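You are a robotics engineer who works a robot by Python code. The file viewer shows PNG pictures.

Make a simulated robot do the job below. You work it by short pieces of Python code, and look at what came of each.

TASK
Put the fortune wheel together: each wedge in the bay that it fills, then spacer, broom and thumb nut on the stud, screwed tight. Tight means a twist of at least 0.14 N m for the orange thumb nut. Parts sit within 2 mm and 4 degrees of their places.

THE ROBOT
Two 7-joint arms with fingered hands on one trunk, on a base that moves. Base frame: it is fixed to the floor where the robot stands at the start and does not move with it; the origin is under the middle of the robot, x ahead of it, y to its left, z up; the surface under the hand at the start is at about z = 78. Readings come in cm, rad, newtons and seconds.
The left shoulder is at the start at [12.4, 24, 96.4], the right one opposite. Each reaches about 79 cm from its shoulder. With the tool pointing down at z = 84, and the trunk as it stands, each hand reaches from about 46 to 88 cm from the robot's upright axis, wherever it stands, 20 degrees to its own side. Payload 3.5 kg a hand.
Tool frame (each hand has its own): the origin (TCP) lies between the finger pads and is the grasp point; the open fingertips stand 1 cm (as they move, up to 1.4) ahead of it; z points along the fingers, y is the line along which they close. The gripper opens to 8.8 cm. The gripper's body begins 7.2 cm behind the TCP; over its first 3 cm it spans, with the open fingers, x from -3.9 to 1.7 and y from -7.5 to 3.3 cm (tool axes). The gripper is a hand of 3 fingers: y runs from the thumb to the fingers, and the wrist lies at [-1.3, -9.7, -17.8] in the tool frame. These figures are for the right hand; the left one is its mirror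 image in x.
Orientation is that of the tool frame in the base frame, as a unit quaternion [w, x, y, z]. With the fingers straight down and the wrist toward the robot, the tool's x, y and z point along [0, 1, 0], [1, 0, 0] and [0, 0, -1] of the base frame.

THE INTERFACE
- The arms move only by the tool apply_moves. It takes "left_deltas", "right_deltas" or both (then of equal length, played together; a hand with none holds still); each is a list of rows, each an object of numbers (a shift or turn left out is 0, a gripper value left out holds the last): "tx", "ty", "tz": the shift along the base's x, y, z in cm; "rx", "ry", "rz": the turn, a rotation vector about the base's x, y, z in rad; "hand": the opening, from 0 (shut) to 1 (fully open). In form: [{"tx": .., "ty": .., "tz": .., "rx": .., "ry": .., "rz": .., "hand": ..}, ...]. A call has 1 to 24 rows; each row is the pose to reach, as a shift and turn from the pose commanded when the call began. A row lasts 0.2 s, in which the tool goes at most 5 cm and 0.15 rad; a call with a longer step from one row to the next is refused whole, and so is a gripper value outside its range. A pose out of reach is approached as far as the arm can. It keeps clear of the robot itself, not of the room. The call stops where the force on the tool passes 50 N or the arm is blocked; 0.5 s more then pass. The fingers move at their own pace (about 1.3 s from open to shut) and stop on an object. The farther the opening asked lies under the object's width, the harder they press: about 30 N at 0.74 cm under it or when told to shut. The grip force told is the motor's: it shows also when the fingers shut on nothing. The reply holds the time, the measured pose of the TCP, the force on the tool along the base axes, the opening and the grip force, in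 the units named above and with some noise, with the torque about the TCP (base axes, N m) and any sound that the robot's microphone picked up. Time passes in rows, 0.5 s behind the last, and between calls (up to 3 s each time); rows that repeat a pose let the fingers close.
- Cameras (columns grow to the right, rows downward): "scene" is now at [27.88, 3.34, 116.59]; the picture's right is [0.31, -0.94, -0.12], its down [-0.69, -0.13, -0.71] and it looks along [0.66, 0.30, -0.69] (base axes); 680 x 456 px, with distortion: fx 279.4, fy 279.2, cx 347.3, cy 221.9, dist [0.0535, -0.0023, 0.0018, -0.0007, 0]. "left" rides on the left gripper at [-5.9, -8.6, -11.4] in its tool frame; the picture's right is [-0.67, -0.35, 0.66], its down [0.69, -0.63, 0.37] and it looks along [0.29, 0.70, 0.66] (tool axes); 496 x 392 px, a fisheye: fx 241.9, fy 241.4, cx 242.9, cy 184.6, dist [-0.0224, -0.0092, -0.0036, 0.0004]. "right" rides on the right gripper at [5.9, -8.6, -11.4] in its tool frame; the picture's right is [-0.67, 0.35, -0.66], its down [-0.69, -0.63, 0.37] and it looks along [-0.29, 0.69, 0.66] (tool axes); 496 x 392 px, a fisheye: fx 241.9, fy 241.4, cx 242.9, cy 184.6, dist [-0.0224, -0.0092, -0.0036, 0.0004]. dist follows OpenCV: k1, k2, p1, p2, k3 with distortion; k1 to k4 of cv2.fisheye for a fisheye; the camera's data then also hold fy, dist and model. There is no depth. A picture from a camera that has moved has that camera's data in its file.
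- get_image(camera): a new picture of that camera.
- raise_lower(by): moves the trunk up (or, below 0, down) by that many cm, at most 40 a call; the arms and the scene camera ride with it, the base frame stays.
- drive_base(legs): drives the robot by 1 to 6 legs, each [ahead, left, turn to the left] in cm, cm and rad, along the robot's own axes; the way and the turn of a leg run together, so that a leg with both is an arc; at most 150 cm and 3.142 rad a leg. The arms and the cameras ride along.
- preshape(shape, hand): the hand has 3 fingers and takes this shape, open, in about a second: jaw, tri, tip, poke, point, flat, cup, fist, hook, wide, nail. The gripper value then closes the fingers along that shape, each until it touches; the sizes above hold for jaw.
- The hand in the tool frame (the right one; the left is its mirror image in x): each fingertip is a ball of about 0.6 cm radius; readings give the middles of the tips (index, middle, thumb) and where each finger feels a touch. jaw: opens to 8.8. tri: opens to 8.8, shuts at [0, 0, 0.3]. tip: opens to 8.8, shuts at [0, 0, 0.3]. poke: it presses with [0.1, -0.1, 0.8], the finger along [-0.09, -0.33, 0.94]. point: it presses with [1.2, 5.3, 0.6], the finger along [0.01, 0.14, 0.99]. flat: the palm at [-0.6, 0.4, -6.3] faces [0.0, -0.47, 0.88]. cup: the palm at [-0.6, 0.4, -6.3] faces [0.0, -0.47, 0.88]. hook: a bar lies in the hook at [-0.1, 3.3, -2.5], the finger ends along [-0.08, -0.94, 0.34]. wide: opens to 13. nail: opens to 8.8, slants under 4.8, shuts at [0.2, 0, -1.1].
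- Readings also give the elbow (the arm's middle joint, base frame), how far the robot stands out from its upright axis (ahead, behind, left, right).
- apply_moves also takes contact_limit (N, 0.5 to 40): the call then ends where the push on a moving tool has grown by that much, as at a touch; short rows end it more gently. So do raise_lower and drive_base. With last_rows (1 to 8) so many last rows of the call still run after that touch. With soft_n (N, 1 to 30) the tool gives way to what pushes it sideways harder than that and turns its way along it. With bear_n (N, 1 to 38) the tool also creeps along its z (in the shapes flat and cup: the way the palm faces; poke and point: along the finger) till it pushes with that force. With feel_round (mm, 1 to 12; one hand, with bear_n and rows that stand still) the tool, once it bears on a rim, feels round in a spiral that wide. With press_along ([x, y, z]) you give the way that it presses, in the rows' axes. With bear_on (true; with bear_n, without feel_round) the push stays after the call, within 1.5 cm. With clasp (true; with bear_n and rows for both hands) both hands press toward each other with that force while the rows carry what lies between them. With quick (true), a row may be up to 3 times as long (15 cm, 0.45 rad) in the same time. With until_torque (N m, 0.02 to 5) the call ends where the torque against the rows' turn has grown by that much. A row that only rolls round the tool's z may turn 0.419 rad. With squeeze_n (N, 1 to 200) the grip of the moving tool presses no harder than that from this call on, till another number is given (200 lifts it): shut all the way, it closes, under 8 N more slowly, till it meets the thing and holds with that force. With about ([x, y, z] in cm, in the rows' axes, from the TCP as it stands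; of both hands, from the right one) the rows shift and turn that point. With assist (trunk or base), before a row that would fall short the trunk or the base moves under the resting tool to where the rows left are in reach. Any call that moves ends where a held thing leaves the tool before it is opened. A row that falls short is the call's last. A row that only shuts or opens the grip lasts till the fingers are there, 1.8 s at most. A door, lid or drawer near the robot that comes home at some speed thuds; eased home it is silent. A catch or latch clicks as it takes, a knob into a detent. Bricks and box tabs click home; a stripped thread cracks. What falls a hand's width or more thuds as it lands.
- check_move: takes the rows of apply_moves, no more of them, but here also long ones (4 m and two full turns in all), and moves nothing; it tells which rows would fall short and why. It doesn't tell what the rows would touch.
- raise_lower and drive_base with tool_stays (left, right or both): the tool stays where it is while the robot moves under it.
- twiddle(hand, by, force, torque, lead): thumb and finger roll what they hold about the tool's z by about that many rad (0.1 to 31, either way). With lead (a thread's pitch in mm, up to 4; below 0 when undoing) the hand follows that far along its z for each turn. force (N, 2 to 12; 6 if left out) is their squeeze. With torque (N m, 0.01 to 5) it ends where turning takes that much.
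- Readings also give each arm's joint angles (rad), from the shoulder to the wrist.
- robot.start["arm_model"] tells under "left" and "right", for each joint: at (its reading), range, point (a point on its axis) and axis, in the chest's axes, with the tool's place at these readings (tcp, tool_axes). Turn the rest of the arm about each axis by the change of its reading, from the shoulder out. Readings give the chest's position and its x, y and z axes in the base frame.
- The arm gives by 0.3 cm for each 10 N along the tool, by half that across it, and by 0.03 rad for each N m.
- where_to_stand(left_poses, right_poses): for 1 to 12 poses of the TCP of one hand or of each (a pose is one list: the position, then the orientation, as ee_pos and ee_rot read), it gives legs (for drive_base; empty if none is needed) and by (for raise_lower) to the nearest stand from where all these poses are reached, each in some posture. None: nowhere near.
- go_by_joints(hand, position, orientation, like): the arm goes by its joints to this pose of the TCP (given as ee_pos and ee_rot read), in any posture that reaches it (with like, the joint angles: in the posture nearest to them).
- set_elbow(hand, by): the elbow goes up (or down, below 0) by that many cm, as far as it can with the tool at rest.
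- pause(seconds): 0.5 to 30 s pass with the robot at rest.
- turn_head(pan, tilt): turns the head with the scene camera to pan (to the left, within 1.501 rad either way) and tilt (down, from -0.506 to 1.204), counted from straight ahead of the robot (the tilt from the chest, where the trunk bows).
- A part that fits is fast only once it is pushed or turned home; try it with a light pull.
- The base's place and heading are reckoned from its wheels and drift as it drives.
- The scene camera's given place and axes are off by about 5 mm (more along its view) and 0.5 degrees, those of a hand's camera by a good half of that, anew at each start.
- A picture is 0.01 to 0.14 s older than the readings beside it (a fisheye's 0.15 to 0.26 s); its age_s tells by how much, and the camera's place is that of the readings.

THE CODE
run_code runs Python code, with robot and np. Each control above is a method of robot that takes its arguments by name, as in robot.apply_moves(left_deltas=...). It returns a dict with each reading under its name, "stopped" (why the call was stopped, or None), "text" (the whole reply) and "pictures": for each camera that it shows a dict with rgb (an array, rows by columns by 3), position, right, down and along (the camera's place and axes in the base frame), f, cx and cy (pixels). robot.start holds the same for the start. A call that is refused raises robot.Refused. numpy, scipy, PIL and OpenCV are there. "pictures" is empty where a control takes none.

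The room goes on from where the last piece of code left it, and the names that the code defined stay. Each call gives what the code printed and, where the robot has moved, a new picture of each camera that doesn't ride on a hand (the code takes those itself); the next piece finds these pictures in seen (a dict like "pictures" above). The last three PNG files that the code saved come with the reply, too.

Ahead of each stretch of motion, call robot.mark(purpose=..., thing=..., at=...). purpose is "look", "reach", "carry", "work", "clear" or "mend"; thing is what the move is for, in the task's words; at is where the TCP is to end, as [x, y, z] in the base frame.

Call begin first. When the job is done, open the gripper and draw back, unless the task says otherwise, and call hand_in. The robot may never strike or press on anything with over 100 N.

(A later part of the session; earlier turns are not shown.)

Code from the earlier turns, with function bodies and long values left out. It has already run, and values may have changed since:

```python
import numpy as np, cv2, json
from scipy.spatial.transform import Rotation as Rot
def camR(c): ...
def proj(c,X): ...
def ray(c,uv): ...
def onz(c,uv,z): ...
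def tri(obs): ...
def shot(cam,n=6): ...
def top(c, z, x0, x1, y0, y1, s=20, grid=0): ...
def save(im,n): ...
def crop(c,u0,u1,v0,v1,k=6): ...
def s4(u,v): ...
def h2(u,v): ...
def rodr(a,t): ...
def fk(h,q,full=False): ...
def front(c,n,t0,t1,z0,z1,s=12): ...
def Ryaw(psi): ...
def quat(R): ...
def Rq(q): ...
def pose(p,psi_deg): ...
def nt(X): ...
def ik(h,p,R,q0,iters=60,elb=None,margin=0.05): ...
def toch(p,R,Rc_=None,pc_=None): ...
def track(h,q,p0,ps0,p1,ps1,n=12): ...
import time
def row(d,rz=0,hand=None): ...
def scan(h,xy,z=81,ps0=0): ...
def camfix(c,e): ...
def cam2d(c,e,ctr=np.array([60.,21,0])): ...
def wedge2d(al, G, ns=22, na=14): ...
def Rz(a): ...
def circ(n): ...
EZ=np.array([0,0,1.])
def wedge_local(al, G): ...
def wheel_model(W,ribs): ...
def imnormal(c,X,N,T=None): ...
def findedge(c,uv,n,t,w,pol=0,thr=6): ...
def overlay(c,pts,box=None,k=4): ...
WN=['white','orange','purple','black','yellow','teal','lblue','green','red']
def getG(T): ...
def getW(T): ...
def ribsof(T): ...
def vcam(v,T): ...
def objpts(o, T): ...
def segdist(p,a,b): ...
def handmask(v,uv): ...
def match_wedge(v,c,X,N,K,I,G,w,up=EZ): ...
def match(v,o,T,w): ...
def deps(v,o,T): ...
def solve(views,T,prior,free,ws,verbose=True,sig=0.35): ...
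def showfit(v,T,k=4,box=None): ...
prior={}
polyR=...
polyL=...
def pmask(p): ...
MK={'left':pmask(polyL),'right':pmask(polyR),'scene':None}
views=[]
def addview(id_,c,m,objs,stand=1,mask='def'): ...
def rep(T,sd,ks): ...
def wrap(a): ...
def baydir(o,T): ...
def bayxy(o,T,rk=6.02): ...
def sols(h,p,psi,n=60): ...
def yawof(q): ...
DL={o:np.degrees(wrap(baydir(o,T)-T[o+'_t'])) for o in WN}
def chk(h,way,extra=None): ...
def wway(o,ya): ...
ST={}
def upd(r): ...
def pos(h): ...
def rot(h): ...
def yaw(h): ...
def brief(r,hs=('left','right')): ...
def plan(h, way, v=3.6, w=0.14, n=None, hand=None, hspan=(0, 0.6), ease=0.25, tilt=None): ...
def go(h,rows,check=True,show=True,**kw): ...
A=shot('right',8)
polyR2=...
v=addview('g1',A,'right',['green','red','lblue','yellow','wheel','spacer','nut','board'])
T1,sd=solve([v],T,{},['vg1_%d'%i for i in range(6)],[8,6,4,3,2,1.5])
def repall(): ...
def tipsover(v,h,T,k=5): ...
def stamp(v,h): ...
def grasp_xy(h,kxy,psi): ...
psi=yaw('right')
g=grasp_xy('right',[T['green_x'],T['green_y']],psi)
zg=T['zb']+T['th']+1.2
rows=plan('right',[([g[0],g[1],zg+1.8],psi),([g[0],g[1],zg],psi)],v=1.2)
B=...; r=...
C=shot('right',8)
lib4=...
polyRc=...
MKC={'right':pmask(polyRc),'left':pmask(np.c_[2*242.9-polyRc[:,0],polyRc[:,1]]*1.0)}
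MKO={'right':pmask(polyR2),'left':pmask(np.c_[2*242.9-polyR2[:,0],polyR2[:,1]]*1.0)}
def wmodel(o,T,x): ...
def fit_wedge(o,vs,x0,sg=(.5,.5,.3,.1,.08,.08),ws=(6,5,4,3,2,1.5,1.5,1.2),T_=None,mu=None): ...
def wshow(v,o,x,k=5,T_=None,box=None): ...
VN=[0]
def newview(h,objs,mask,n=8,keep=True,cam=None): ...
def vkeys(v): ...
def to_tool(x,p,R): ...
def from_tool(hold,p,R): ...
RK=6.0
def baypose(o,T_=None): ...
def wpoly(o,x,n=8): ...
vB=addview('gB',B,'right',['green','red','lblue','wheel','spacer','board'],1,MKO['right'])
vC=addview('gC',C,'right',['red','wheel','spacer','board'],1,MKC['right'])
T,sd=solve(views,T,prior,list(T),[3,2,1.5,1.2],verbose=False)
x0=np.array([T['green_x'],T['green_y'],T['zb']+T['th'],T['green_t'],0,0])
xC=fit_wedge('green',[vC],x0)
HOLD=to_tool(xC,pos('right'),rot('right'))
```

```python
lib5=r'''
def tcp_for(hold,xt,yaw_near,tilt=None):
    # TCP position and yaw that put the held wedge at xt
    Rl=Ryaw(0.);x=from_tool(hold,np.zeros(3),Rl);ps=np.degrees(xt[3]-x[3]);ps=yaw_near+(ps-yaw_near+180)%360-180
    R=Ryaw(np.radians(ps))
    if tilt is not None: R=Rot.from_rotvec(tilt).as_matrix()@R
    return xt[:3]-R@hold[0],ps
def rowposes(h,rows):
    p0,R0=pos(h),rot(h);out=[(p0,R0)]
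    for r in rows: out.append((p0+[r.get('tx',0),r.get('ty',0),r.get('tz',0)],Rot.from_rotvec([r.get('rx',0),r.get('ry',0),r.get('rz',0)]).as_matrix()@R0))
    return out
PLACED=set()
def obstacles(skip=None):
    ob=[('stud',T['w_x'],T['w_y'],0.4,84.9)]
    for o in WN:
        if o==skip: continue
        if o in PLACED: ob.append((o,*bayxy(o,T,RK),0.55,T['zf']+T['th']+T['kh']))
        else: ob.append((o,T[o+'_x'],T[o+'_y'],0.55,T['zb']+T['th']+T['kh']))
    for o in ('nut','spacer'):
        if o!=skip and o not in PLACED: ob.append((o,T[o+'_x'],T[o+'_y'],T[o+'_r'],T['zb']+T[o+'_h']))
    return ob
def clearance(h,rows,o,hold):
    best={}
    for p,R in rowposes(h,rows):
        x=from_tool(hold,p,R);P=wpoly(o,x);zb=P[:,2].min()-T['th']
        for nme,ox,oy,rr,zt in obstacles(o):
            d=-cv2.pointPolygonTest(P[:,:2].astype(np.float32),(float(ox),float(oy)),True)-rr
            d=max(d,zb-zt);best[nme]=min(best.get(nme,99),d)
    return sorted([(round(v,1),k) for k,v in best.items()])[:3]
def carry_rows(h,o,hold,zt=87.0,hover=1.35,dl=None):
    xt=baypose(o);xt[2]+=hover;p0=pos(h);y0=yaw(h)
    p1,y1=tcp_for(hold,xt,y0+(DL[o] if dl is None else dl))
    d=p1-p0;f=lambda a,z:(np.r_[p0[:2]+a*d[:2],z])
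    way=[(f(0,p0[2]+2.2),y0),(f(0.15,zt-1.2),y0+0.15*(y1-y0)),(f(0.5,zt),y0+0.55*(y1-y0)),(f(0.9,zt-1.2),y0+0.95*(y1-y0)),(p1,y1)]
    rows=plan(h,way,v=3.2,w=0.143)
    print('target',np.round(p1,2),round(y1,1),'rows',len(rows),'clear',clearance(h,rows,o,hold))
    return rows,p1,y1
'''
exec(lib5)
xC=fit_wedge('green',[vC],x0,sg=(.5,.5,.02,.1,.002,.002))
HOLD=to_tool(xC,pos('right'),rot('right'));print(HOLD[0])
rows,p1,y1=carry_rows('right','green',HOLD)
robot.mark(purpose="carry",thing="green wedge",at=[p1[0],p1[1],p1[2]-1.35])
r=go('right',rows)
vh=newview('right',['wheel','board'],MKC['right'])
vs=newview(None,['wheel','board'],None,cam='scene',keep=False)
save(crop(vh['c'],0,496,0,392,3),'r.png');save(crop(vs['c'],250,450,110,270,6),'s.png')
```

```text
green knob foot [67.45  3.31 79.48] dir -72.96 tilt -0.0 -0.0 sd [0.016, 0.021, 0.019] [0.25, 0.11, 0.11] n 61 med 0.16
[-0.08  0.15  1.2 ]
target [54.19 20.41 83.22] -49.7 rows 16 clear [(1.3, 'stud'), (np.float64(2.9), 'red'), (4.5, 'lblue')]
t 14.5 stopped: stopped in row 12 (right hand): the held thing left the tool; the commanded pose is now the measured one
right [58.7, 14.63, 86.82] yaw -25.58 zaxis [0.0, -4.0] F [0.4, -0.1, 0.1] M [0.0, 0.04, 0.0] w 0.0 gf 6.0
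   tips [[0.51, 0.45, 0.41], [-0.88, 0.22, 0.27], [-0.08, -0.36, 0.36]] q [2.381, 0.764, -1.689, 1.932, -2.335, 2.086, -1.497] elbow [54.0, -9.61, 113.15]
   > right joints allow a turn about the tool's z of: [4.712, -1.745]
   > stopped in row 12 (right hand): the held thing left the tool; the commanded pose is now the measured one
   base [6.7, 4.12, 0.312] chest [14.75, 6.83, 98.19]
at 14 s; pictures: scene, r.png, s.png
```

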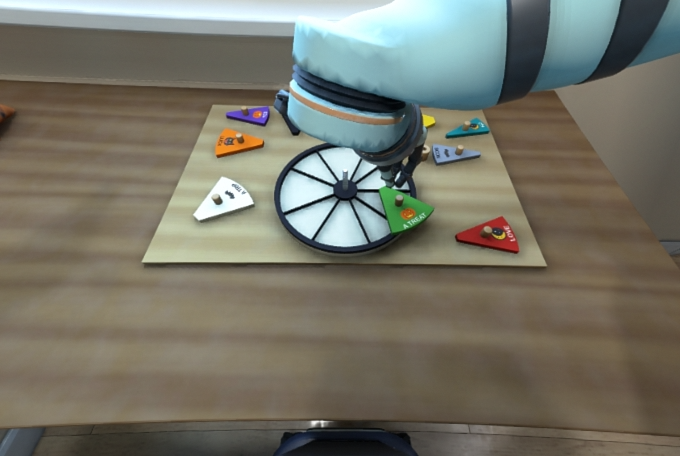

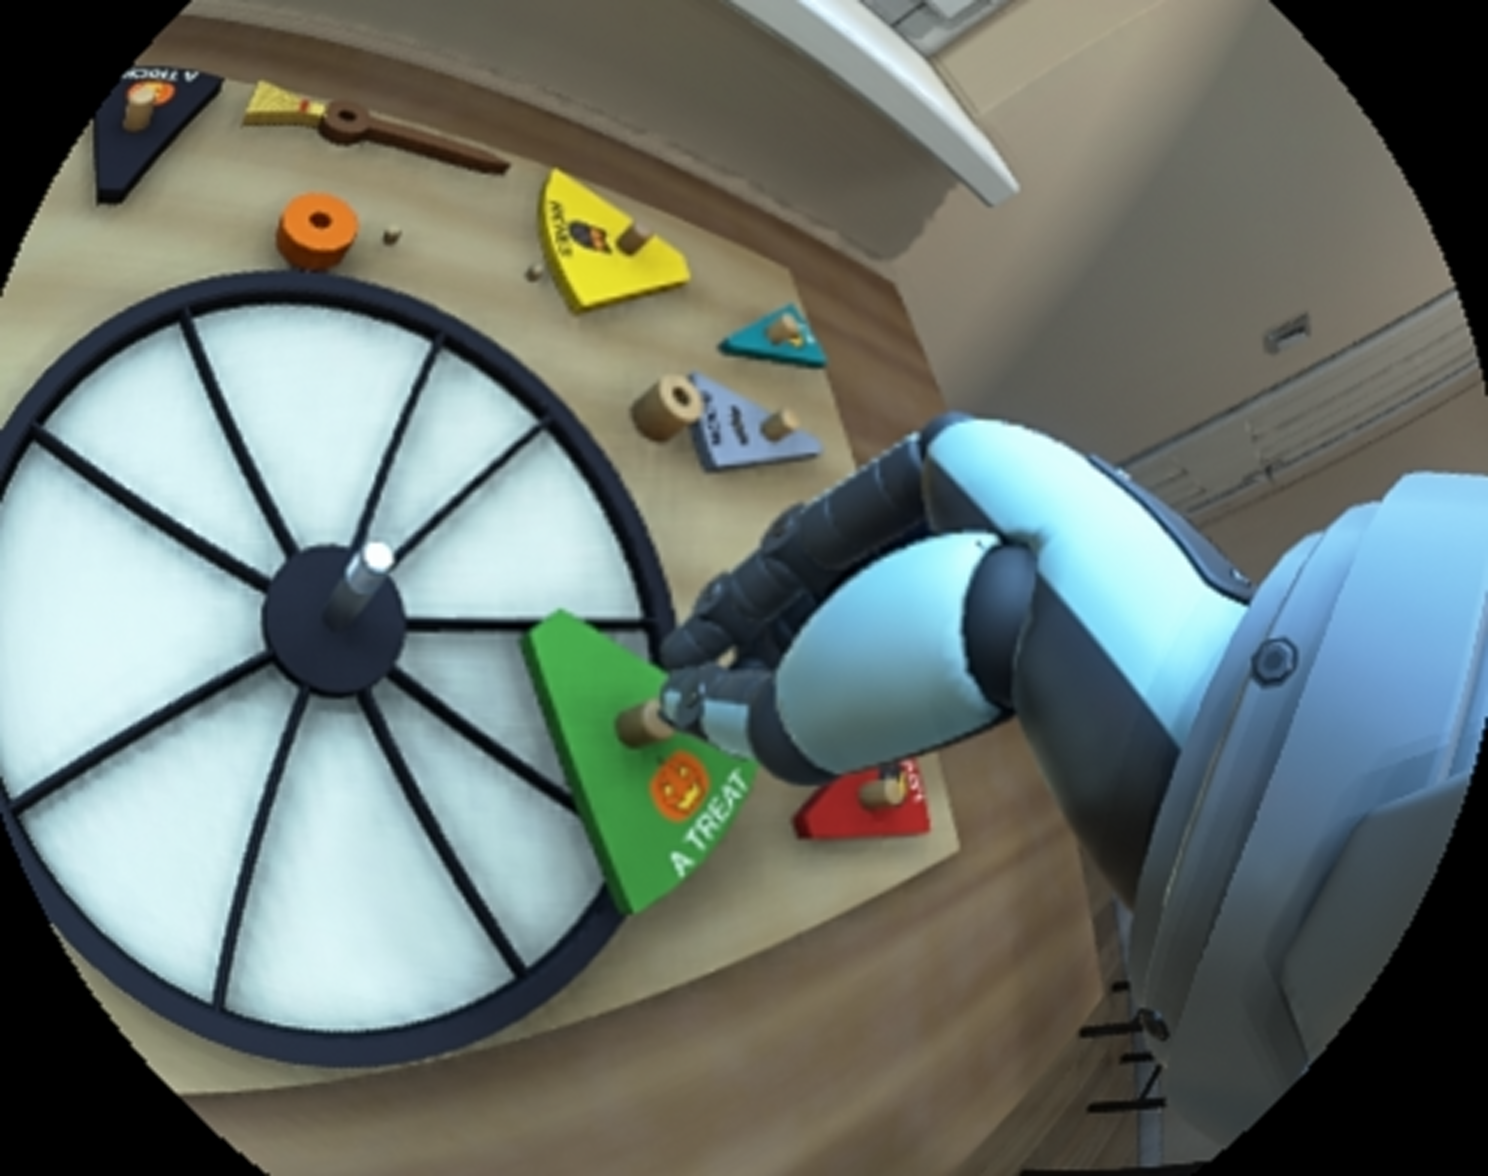

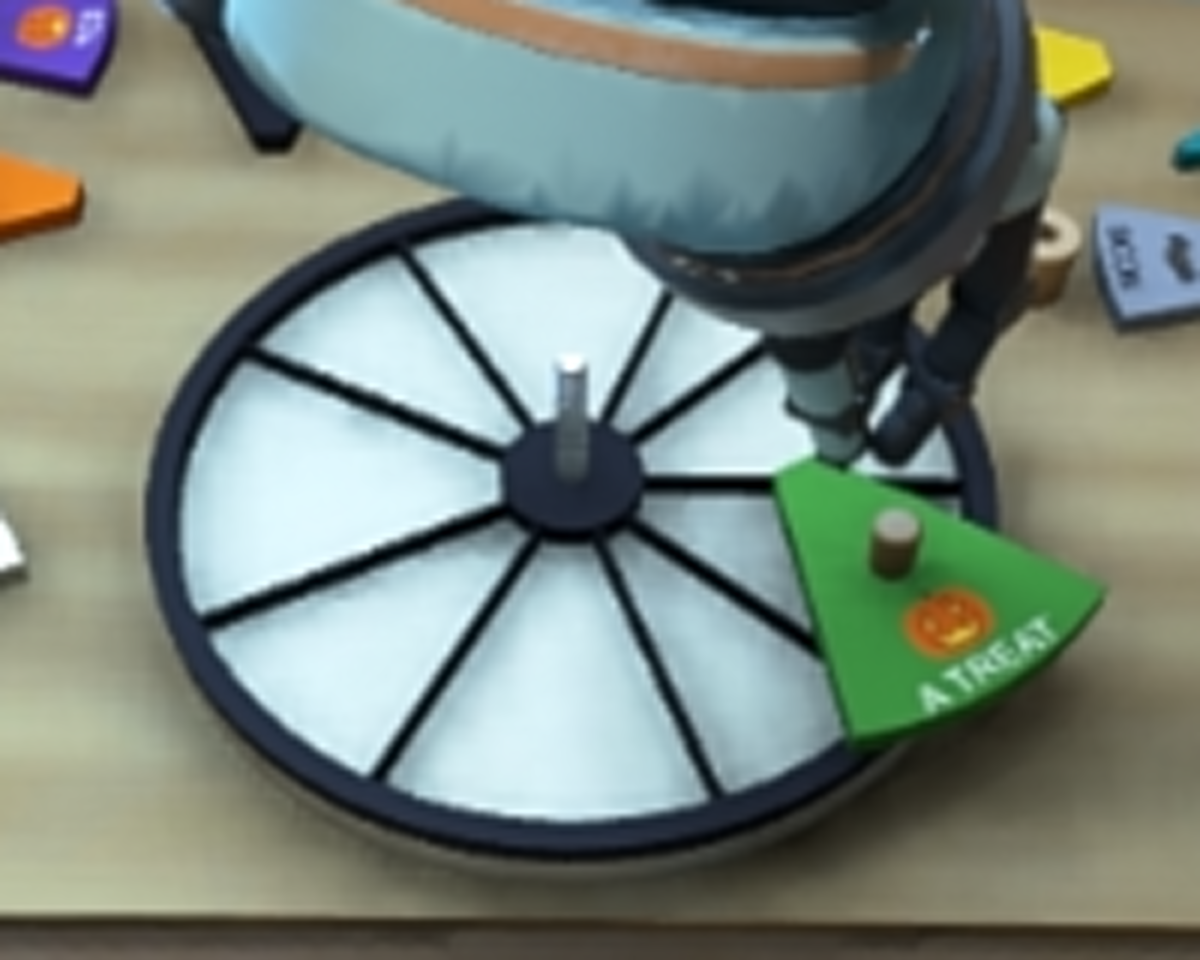

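```python
vh2=newview('right',['wheel','board'],MKC['right'],keep=False)
vs2=newview(None,['wheel','board'],None,cam='scene',keep=False)
vl2=newview('left',['wheel','board'],pmask(polyL),keep=False)
views.remove(vh)
print(np.abs(vh2['c']['rgb']-vh['c']['rgb']).mean())
save(crop(vh2['c'],130,330,150,330,6),'r.png');save(crop(vs2['c'],330,450,150,270,8),'s.png');save(crop(vl2['c'],350,496,10,160,7),'l.png')
print(r['text'])
```

```text
4.782835
t: 14.5
left_ee_pos: [38.53, 52.7, 103.89]
left_ee_rot: [0.0, 0.588, 0.809, -0.001]
left_wrist_force: [0.0, 1.1, -0.5]
left_wrist_torque: [0.01, 0.02, -0.01]
left_grip_width: 8.77
left_grasp_force: 0.0
left_shape: jaw
left_fingertips: [[-0.44, 4.85, 0.3], [0.95, 4.97, 0.29], [-0.02, -4.98, 0.09]]
left_joint angles: [0.3, 1.808, 0.873, 1.997, 2.402, -2.025, 1.33]
left_elbow: [7.25, 59.59, 105.34]
right_ee_pos: [58.7, 14.63, 86.82]
right_ee_rot: [0.002, 0.846, 0.533, -0.001]
right_wrist_force: [0.4, -0.1, 0.1]
right_wrist_torque: [0.0, 0.04, 0.0]
right_grip_width: 0.0
right_grasp_force: 6.0
right_shape: jaw
right_fingertips: [[0.51, 0.45, 0.41], [-0.88, 0.22, 0.27], [-0.08, -0.36, 0.36]]
right_joint angles: [2.381, 0.764, -1.689, 1.932, -2.335, 2.086, -1.497]
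right_elbow: [54.0, -9.61, 113.15]
right joints allow a turn about the tool's z of: [4.712, -1.745]
trunk travel left (down, up): [-7.7, 37.7]
robot x, y, heading: [6.7, 4.12, 0.312]
stands out: [56.1, 25.7, 59.4, 33.7]
chest position: [14.75, 6.83, 98.19]
chest axes: [[0.8847, 0.2869, -0.3675], [-0.3085, 0.9512, -0.0001], [0.3496, 0.1134, 0.93]]
head pan, tilt: [0.002, 0.62]
stopped in row 12 (right hand): the held thing left the tool; the commanded pose is now the measured one
at 14 s; pictures: r.png, s.png, l.png
```

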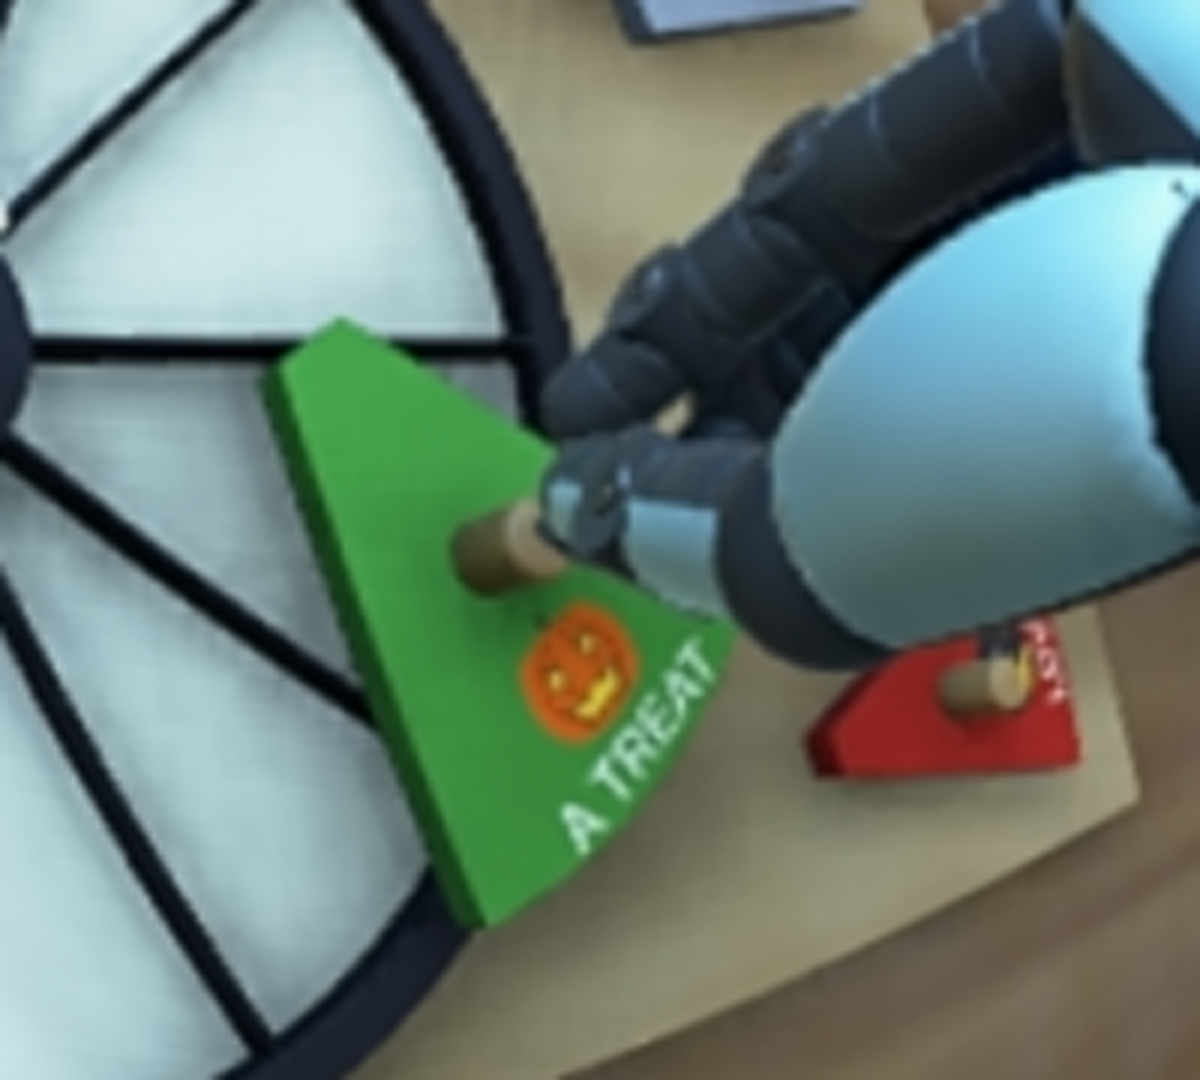

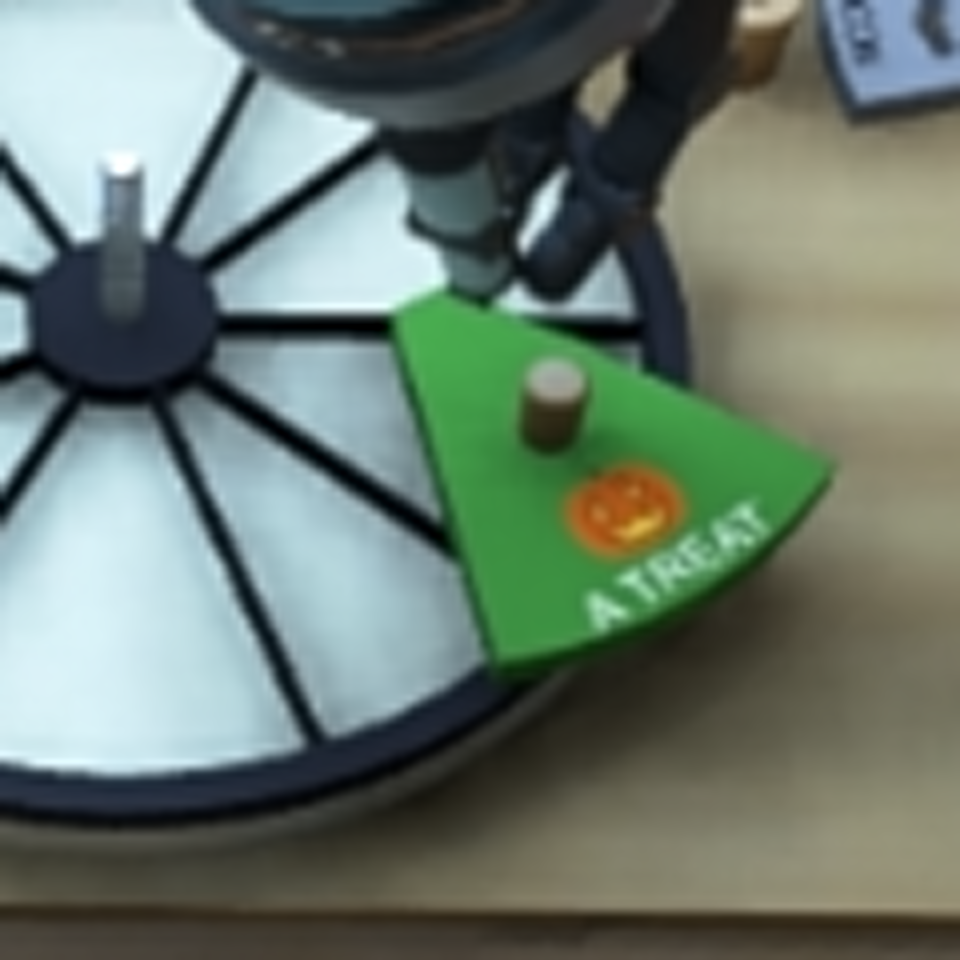

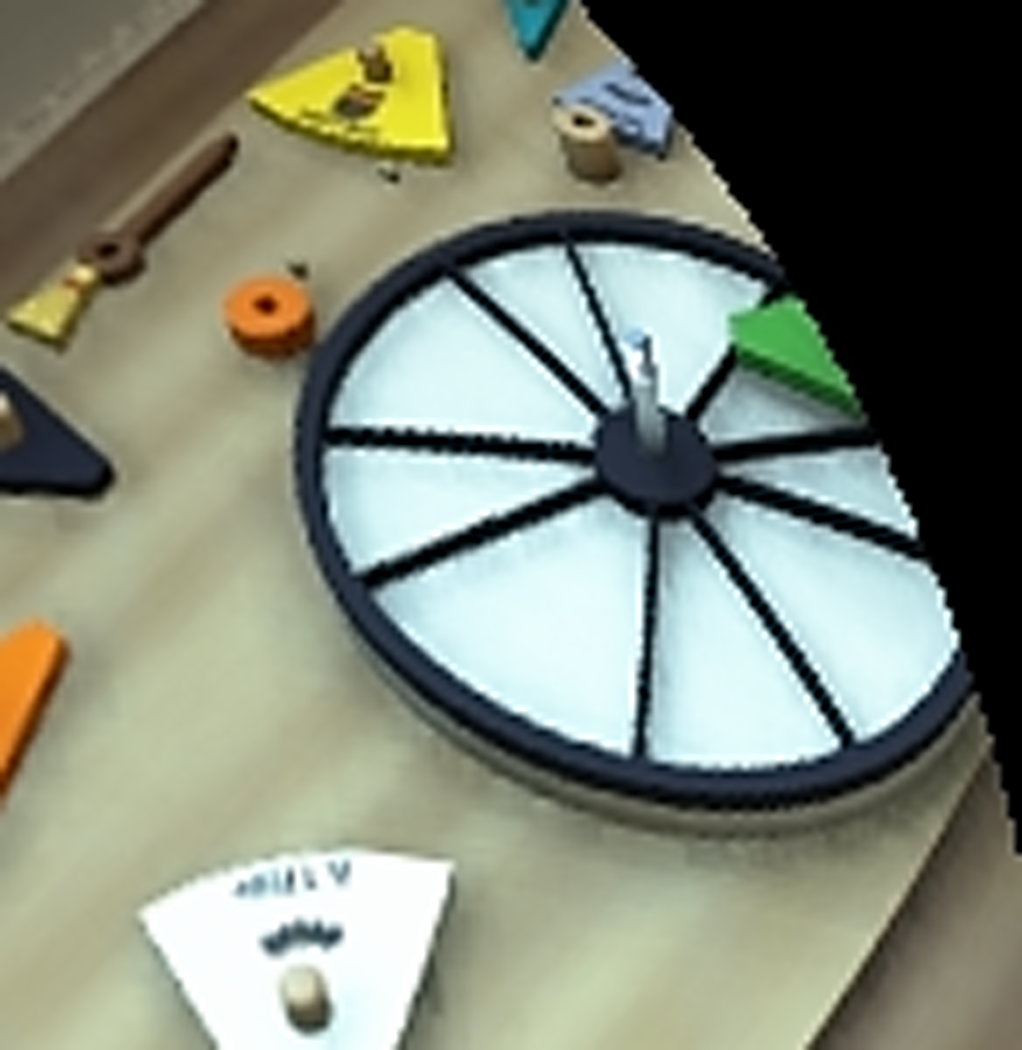

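```python
def solo(v,objs=None,ws=(3,2,1.5,1.2),pr=(.06,.002)):
    global T
    p={k:(0,pr[0] if i<3 else pr[1]) for i,k in enumerate(vkeys(v))}
    T,s=solve([v],T,p,vkeys(v),ws,verbose=False)
    print(v['id'],'view fix',np.round([T[k]*(1 if i<3 else 100) for i,k in enumerate(vkeys(v))],2),'n',sum(len(x[2]) for x in v['res'].values()),'med %.2f'%np.median(np.abs(np.concatenate([x[2] for x in v['res'].values()]))))
solo(vh2);solo(vs2)
kt,e=tri([(vcam(vs2,T),(330+555/8-.44,150+378/8-.44)),(vcam(vh2,T),(130+540/6-.42,150+540/6-.42))]);print(kt,e)
tp,e=tri([(vcam(vs2,T),(330+418/8-.44,150+302/8-.44)),(vcam(vh2,T),(130+308/6-.42,150+343/6-.42))]);print(tp,e)
x0=np.r_[kt-[0,0,1.44],np.arctan2(kt[1]-tp[1],kt[0]-tp[0]),0,0]
xG=fit_wedge('green',[vh2,vs2],x0)
save(wshow(vh2,'green',xG,4),'a.png');save(wshow(vs2,'green',xG,6),'b.png')
p0_=np.array([67.29,3.27,80.68]);R0_=Ryaw(np.radians(42.72))
for i,rw in enumerate(rows):
    p=p0_+[rw['tx'],rw['ty'],rw['tz']];R=Rot.from_rotvec([rw['rx'],rw['ry'],rw['rz']]).as_matrix()@R0_;x=from_tool(HOLD,p,R)
    print(i+1,np.round(x[:3],1),round(np.degrees(x[3]),1))
```

```text
r3 view fix [-0.19 -0.16 -0.08 -0.28 -0.1   0.73] n 336 med 0.19
s4 view fix [ 0.    0.01 -0.   -0.01  0.05 -0.03] n 414 med 0.10
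[59.09 13.19 82.98] [[-0.1, 0.2], [0.3, -0.3]]
[61.56 16.16 81.29] [[0.1, -0.1], [-0.1, 0.1]]
green knob foot [59.22 13.06 81.34] dir -127.37 tilt 0.6 -0.9 sd [0.047, 0.042, 0.065] [0.84, 1.02, 1.24] n 115 med 0.19
1 [67.5  3.3 80.3] -73.0
2 [67.4  3.3 81.9] -73.1
3 [66.6  4.4 83.6] -78.6
4 [65.5  5.9 84.6] -87.0
5 [64.4  7.2 85.1] -95.3
6 [63.4  8.5 85.4] -103.7
7 [62.4  9.8 85.7] -112.0
8 [61.3 11.2 85.8] -120.4
9 [60.2 12.6 85.8] -128.7
10 [59.2 13.9 85.7] -137.0
11 [58.1 15.3 85.5] -145.4
12 [56.9 16.8 85.1] -153.4
13 [55.7 18.3 84.7] -159.8
14 [54.9 19.4 83.6] -163.3
15 [54.4 20.  82.5] -164.7
16 [54.2 20.2 82. ] -165.3
at 14 s; pictures: a.png, b.png
```

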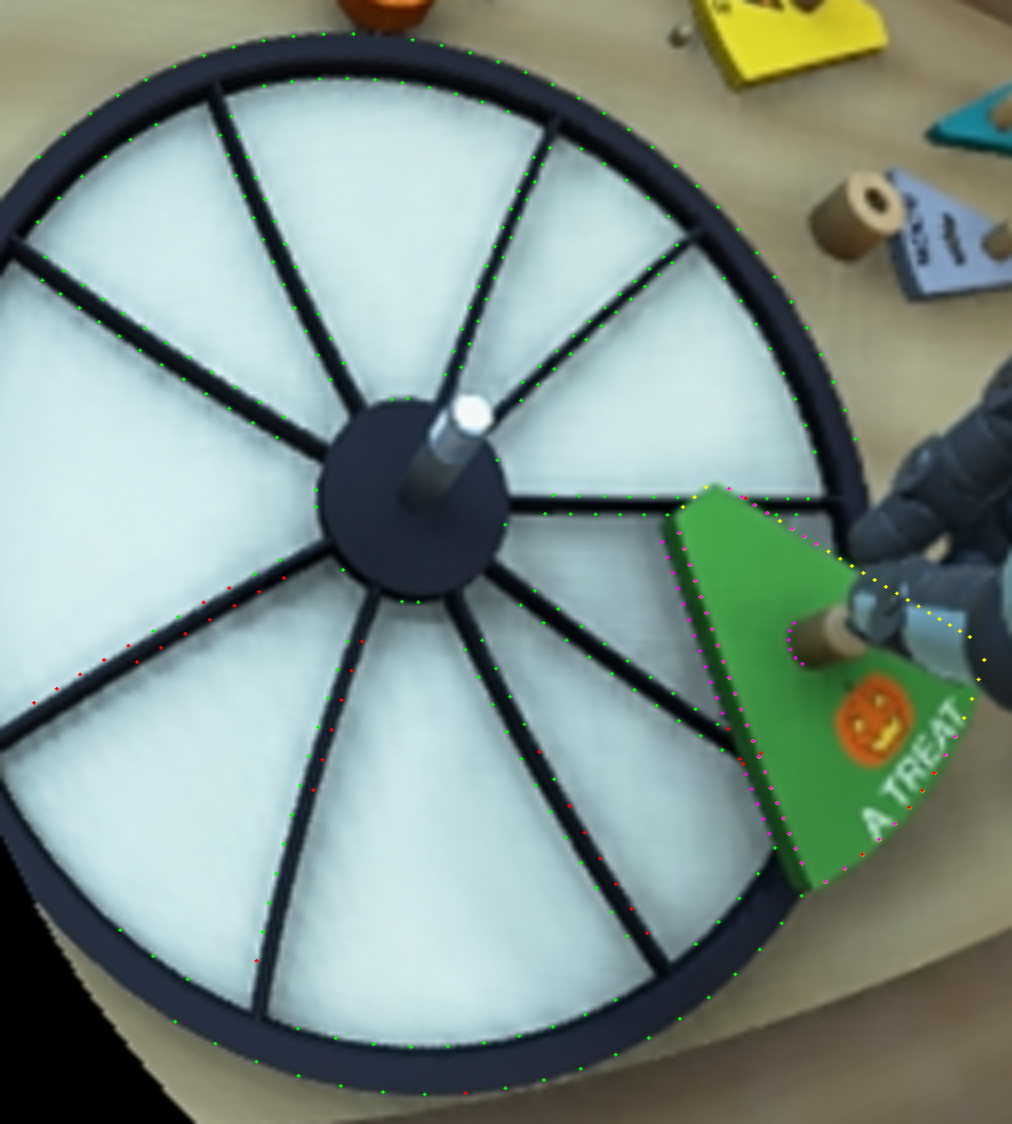

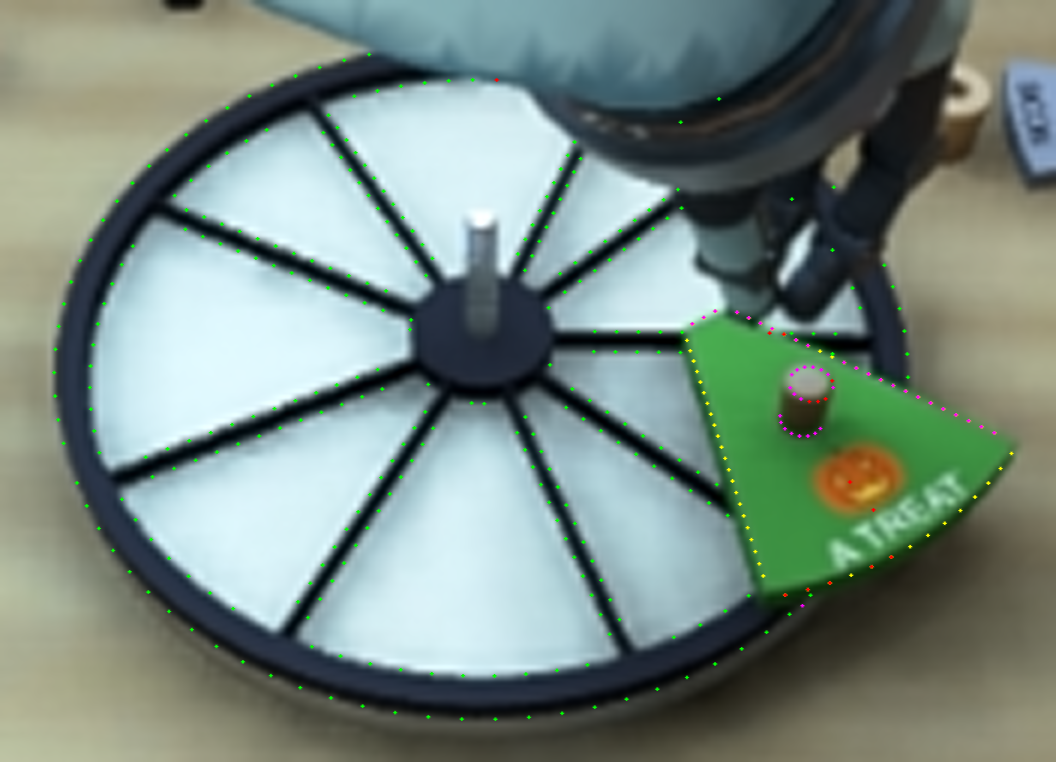

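```python
robot.mark(purpose="mend",thing="green wedge",at=[59.2,13.1,82.4])
r=upd(robot.preshape(shape='tip',hand='right'));brief(r,('right',))
psi=yaw('right')
rows=plan('right',[([xG[0],xG[1],85.0],psi)],v=1.0,n=5,hand=(1,0.3),hspan=(0,0.01))
print(rows)
```

```text
t 15.4 stopped: None
right [58.48, 14.77, 86.84] yaw -25.58 zaxis [2.0, -6.0] F [0.9, 0.1, -0.2] M [-0.02, -0.05, -0.03] w 8.14 gf 0.0
   tips [[0.04, 4.83, 0.28], [-0.8, -0.44, -3.87], [-0.01, -4.63, 0.29]] q [2.381, 0.764, -1.688, 1.932, -2.334, 2.086, -1.499] elbow [54.0, -9.61, 113.15]
   base [6.7, 4.12, 0.312] chest [14.77, 6.87, 98.19]
[{'tx': 0.0971, 'ty': -0.2244, 'tz': -0.2416, 'rx': 0.0008, 'ry': 0.0002, 'rz': 0.0, 'hand': 0.3}, {'tx': 0.2913, 'ty': -0.6733, 'tz': -0.7248, 'rx': 0.0024, 'ry': 0.0006, 'rz': 0.0, 'hand': 0.3}, {'tx': 0.5154, 'ty': -1.1913, 'tz': -1.2824, 'rx': 0.0043, 'ry': 0.001, 'rz': 0.0, 'hand': 0.3}, {'tx': 0.6647, 'ty': -1.5366, 'tz': -1.6541, 'rx': 0.0055, 'ry': 0.0014, 'rz': 0.0, 'hand': 0.3}, {'tx': 0.7394, 'ty': -1.7093, 'tz': -1.84, 'rx': 0.0061, 'ry': 0.0015, 'rz': 0.0, 'hand': 0.3}]
at 15 s; pictures: scene
```

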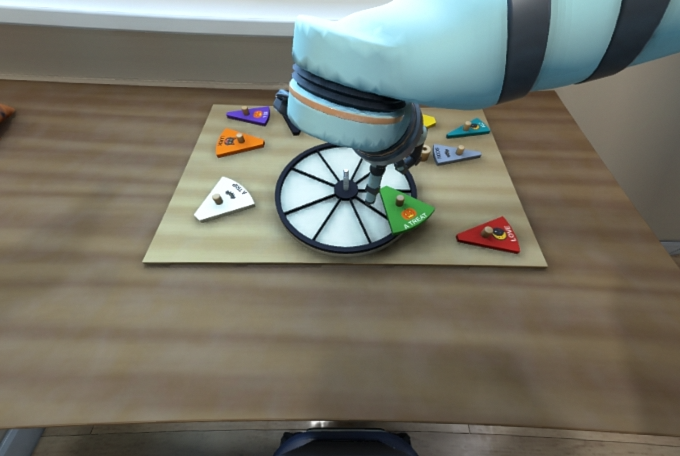

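```python
vh=newview('right',['wheel','board','nut','spacer','yellow','black'],pmask(polyR),keep=False)
vs=newview(None,['wheel','board'],None,cam='scene',keep=False)
solo(vh);solo(vs)
xG=fit_wedge('green',[vh,vs],xG)
save(wshow(vh,'green',xG,3,box=(0,496,0,392)),'a.png')
```

```text
r6 view fix [-0.12 -0.08 -0.03  0.02 -0.08  0.13] n 587 med 0.16
s7 view fix [-0.    0.01 -0.   -0.04  0.05 -0.  ] n 411 med 0.09
green knob foot [59.15 13.09 81.43] dir -129.00 tilt -1.4 0.4 sd [0.058, 0.035, 0.086] [0.74, 1.06, 0.81] n 120 med 0.10
at 15 s; pictures: a.png
```

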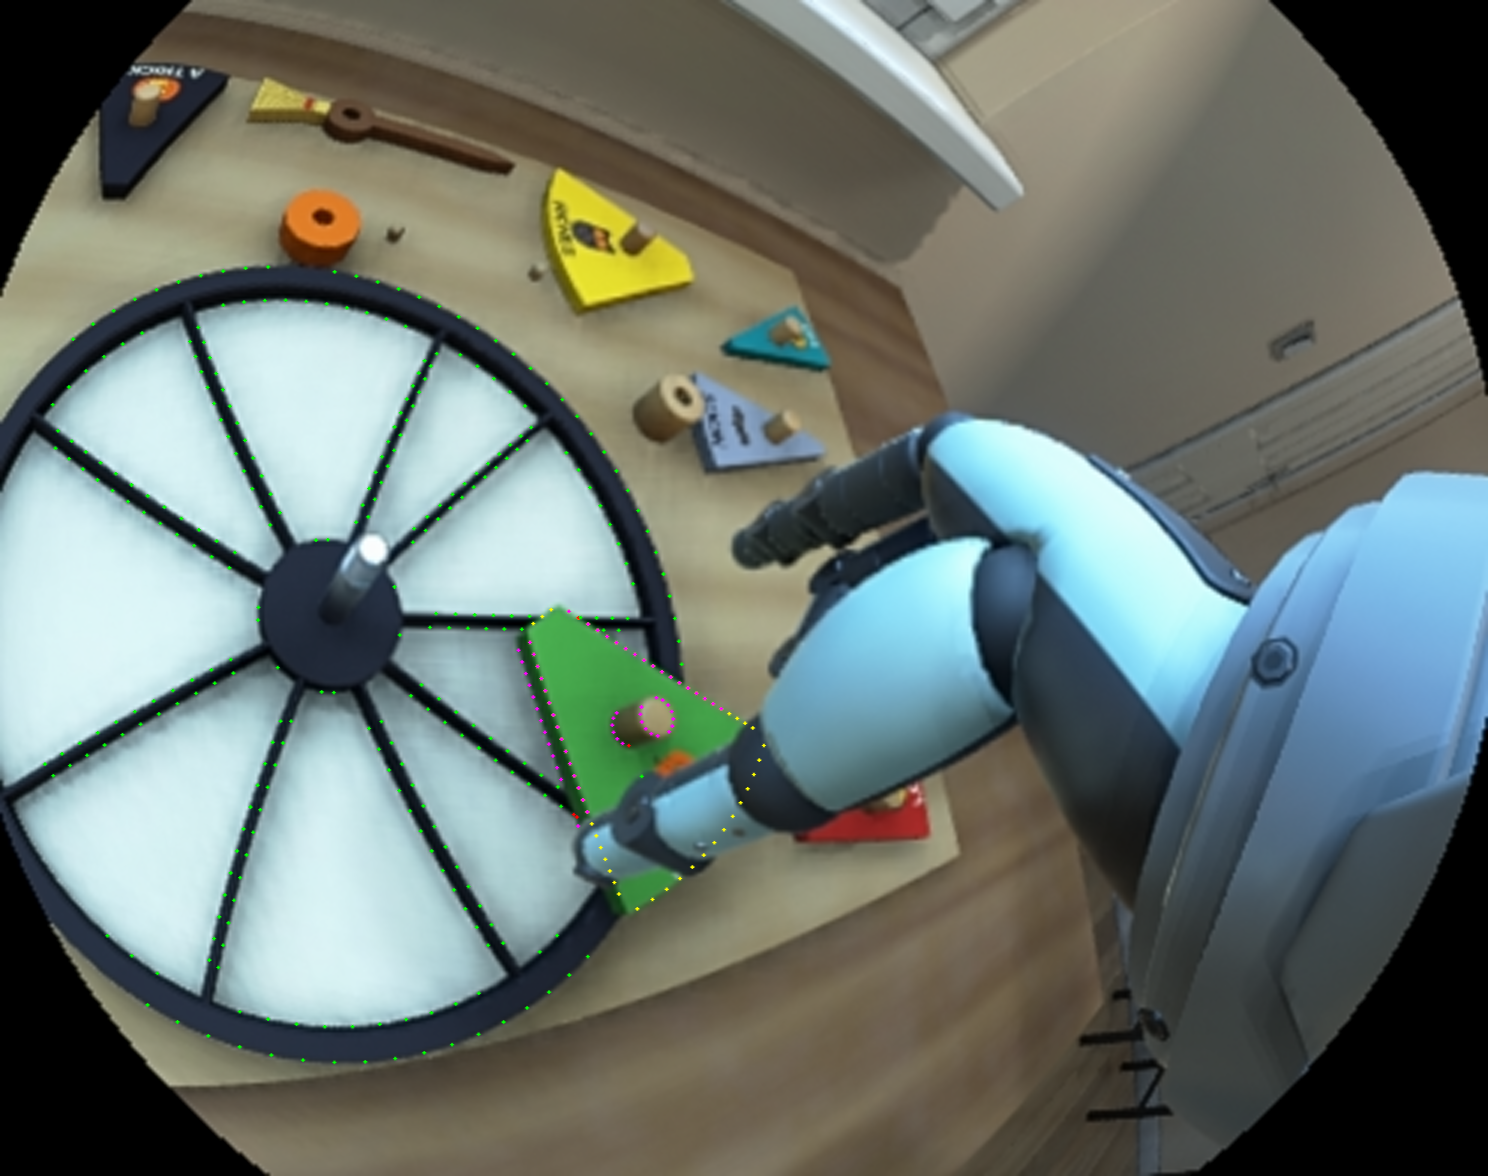

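```python
lib6=r'''
def truepose(v,T_=None):
    T_=T_ or T
    c0=camfix(v['c'],np.array([T_[v['m']+str(i)] for i in range(6)]));c1=vcam(v,T_)
    D=camR(c1).T@camR(c0);return c1['position']+D@(v['p']-c0['position']),D@v['R']
def loosen(v,a=.06,b=.002):
    for i,k in enumerate(vkeys(v)): prior[k]=(0,a if i<3 else b)
def resolve(ws=(1.5,1.2)):
    global T,sd
    T,sd=solve(views,T,prior,list(T),ws,verbose=False)
'''
exec(lib6)
views.append(vh)
for v in views:
    if v['m']!='scene' and v['id'] not in ('1left','1right','0left','0right'): loosen(v,.05,.0015)
resolve();repall()
solo(vs);xG=fit_wedge('green',[vh,vs],xG)
pt,Rt=truepose(vh);err=pt-pos('right');print('hand err',err)
psi=yaw('right');g=xG[:3]-err+[0,0,1.05]
rows=plan('right',[([g[0],g[1],g[2]+2.2],psi),(g,psi)],v=1.0,hand=(0.93,0.3),hspan=(0,0.6))
r=go('right',rows,contact_limit=3)
vB=newview('right',['wheel','board','nut','spacer'],MKO['right'],keep=False);solo(vB)
xB=fit_wedge('green',[vB],xG,sg=(.3,.3,.05,.05,.01,.01));print('in tool',to_tool(xB,*truepose(vB))[0])
save(wshow(vB,'green',xB,6,box=(130,330,150,330)),'a.png')
```

```text
Ro=10.517(0.077)  ri=2.233(0.078)  g=0.269(0.028)  rk=6.172(0.078)  th=0.769(0.010)  kr=0.533(0.010)  kh=1.438(0.019)  zb=78.752(0.101)  w_x=59.904(0.050)  w_y=21.745(0.051)  w_Rin=10.411(0.015)  w_Rout=11.187(0.018)  w_rh=1.917(0.016)  w_w=0.236(0.009)  zf=79.949(0.099)  hrim=0.743(0.017)  hhub=0.794(0.046)  hrib=0.557(0.015)  hlow=-0.063(0.043)  s0x=-0.264(0.041)  s0y=0.462(0.045)  s0a=0.010(0.001)  b_x=65.604(0.059)  b_y=23.485(0.054)  b_r=0.308(0.002)  b_a=17.936(0.034)  b_b=27.921(0.040)  nut_x=73.179(0.074)  nut_y=27.160(0.058)  nut_r=1.427(0.020)  nut_h=1.319(0.044)  nut_rh=0.374(0.035)  spacer_x=72.867(0.060)  spacer_y=11.479(0.053)  spacer_r=1.058(0.014)  spacer_h=1.981(0.026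)  spacer_rh=0.403(0.025)  scene0=0.010(0.076)  scene1=-0.045(0.065)  scene2=0.242(0.083)  scene3=0.005(0.001)  scene4=0.003(0.001)  scene5=-0.004(0.001)  left0=0.145(0.100)  left1=-0.047(0.082)  left2=-0.217(0.090)  left3=0.001(0.002)  left4=0.006(0.002)  left5=-0.006(0.001)  right0=-0.009(0.069)  right1=-0.007(0.063)  right2=-0.065(0.074)  right3=-0.003(0.001)  right4=0.001(0.001)  right5=0.002(0.001)
white [ 51.95  39.99 -23.99  50.53]
orange [ 65.46  43.77 107.38  43.5 ]
purple [ 72.85  46.86 -72.7   33.  ]
black [74.57 37.12 23.83 40.  ]
yellow [ 81.67  14.55 111.47  54.01]
teal [ 82.01   4.96 -49.93  26.  ]
lblue [ 75.04   5.45 107.6   29.51]
green [ 67.18   3.15 -72.39  46.97]
red [ 58.88   0.05 -66.95  36.49]
[  -2.83   47.59   80.61  134.58  171.14 -141.93 -112.31  -72.36  -28.81] [50.41 33.02 53.97 36.56 46.93 29.63 39.95 43.55 25.98]
1scene [ 0.01  0.01 -0.   -0.04  0.06  0.  ] med 0.10
1left [ 0.01 -0.01 -0.    0.06  0.1  -0.01] med 0.12
1right [ 0.02  0.   -0.01 -0.03  0.05  0.04] med 0.12
0scene [-0.   -0.    0.01 -0.04 -0.   -0.08] med 0.10
0left [-0.01  0.01  0.   -0.05 -0.05 -0.04] med 0.11
0right [ 0.02  0.02 -0.   -0.11  0.13 -0.01] med 0.11
S1 [-0.01 -0.01 -0.01  0.06 -0.04 -0.03] med 0.10
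S2 [ 0.01 -0.    0.    0.04 -0.01  0.09] med 0.10
g1 [-0.06 -0.03 -0.06  0.08 -0.17  0.03] med 0.12
gB [-0.03 -0.02  0.08  0.05 -0.07 -0.05] med 0.14
gC [ 0.03  0.    0.01  0.05 -0.   -0.05] med 0.11
r6 [-0.04 -0.02  0.   -0.01 -0.03  0.04] med 0.13
s7 view fix [ 0.01  0.02 -0.01 -0.03  0.08  0.  ] n 412 med 0.11
green knob foot [59.03 13.08 81.48] dir -129.14 tilt -1.5 0.6 sd [0.057, 0.035, 0.085] [0.73, 1.04, 0.8] n 121 med 0.10
hand err [ 0.01  0.04 -0.03]
t 18.0 stopped: None
right [59.08, 13.09, 82.65] yaw -25.83 zaxis [-3.0, 1.0] F [-0.1, 0.2, 1.3] M [0.0, -0.03, 0.0] w 2.75 gf 0.0
   tips [[-0.05, 1.89, 0.29], [-0.75, -0.35, -3.96], [0.0, -1.9, 0.2]] q [2.292, 0.789, -1.724, 1.997, -2.398, 2.025, -1.407] elbow [55.17, -10.44, 110.97]
   > right_touch: [[0.26, 1.95, 1.02], -, -]
   > right joints allow a turn about the tool's z of: [4.712, -1.745]
   base [6.7, 4.12, 0.312] chest [14.77, 6.86, 98.19]
r8 view fix [ 0.1  -0.01 -0.01  0.05  0.02 -0.  ] n 422 med 0.15
green knob foot [59.03 13.08 81.48] dir -129.08 tilt -1.6 0.6 sd [0.022, 0.025, 0.036] [0.41, 0.51, 0.5] n 72 med 0.11
in tool [ 0.02 -0.08  1.26]
at 18 s; pictures: scene, a.png
```

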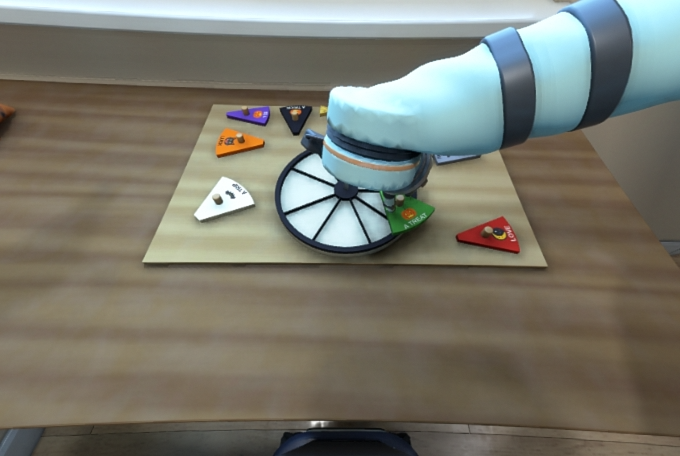

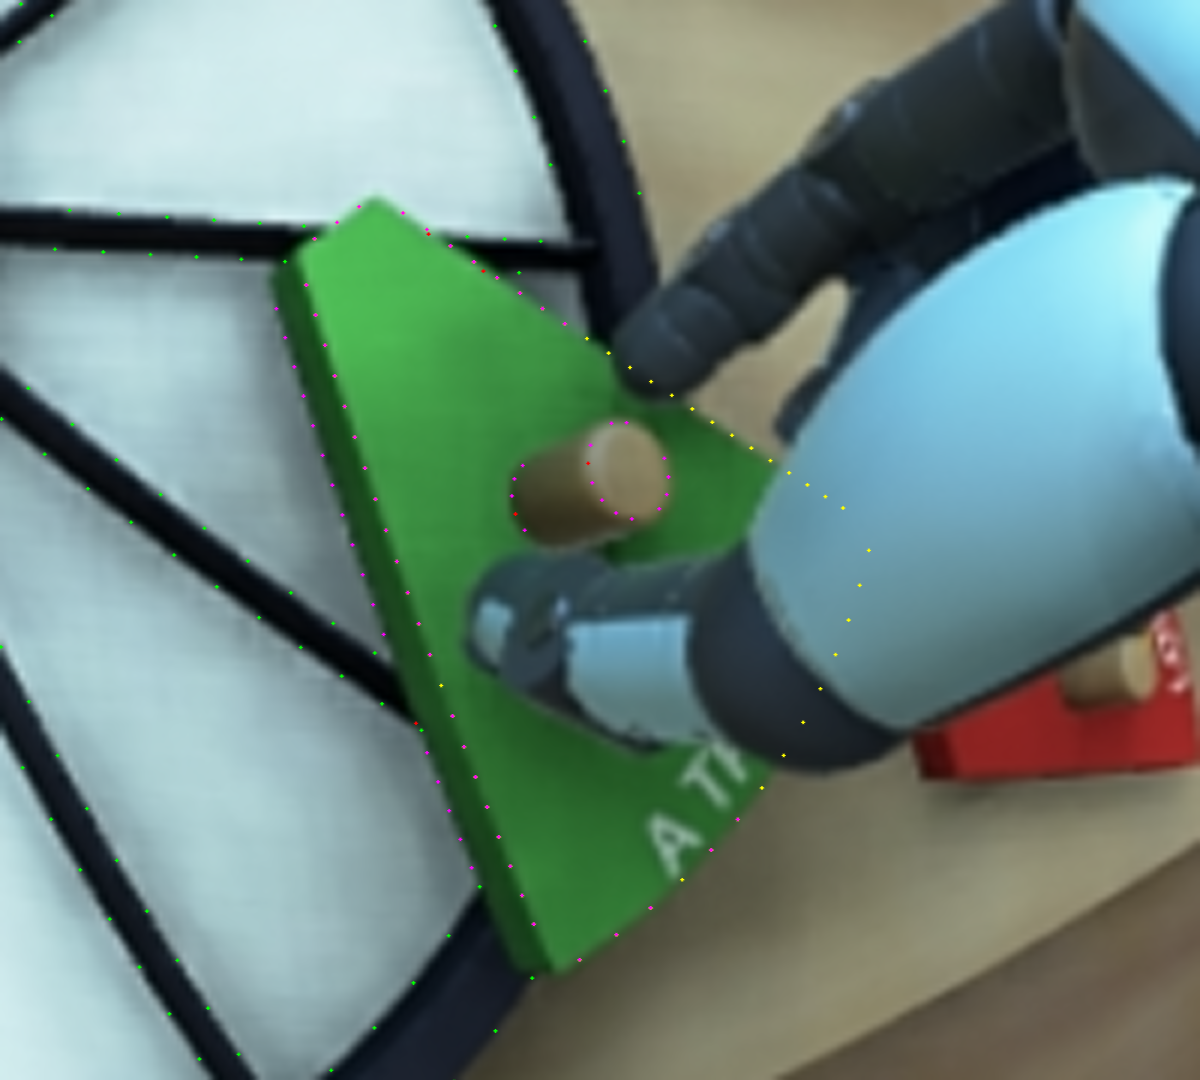

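```python
r=go('right',[{'tz':0.1,'hand':0.3},{'tz':0.1,'hand':0.0}],check=False,squeeze_n=8)
vC=newview('right',['wheel','board','nut','spacer'],MKC['right'],keep=False);solo(vC)
xC=fit_wedge('green',[vC],xB,sg=(.3,.3,.1,.05,.03,.03));H1=to_tool(xC,*truepose(vC));print('in tool',H1[0])
save(wshow(vC,'green',xC,6,box=(130,330,150,330)),'a.png')
```

```text
t 20.6 stopped: None
right [59.1, 12.99, 82.75] yaw -25.73 zaxis [-3.0, 1.0] F [0.0, -0.1, -0.3] M [-0.01, -0.01, 0.0] w 0.86 gf 7.7
   tips [[0.1, 0.82, 0.29], [-0.72, -0.27, -4.76], [-0.05, -1.12, 0.18]] q [2.293, 0.794, -1.724, 2.0, -2.398, 2.025, -1.408] elbow [55.15, -10.62, 110.85]
   > right_touch: [[0.12, 0.48, 0.27], -, [-0.02, -0.74, 0.18]]
   > right joints allow a turn about the tool's z of: [4.712, -1.745]
   base [6.7, 4.12, 0.312] chest [14.77, 6.85, 98.19]
r9 view fix [-0.04  0.02  0.03 -0.07  0.11 -0.07] n 422 med 0.17
green knob foot [59.09 13.05 81.5 ] dir -126.33 tilt -0.8 1.4 sd [0.034, 0.033, 0.051] [0.73, 0.87, 1.03] n 58 med 0.09
in tool [ 0.07 -0.02  1.21]
at 21 s; pictures: scene, a.png
```

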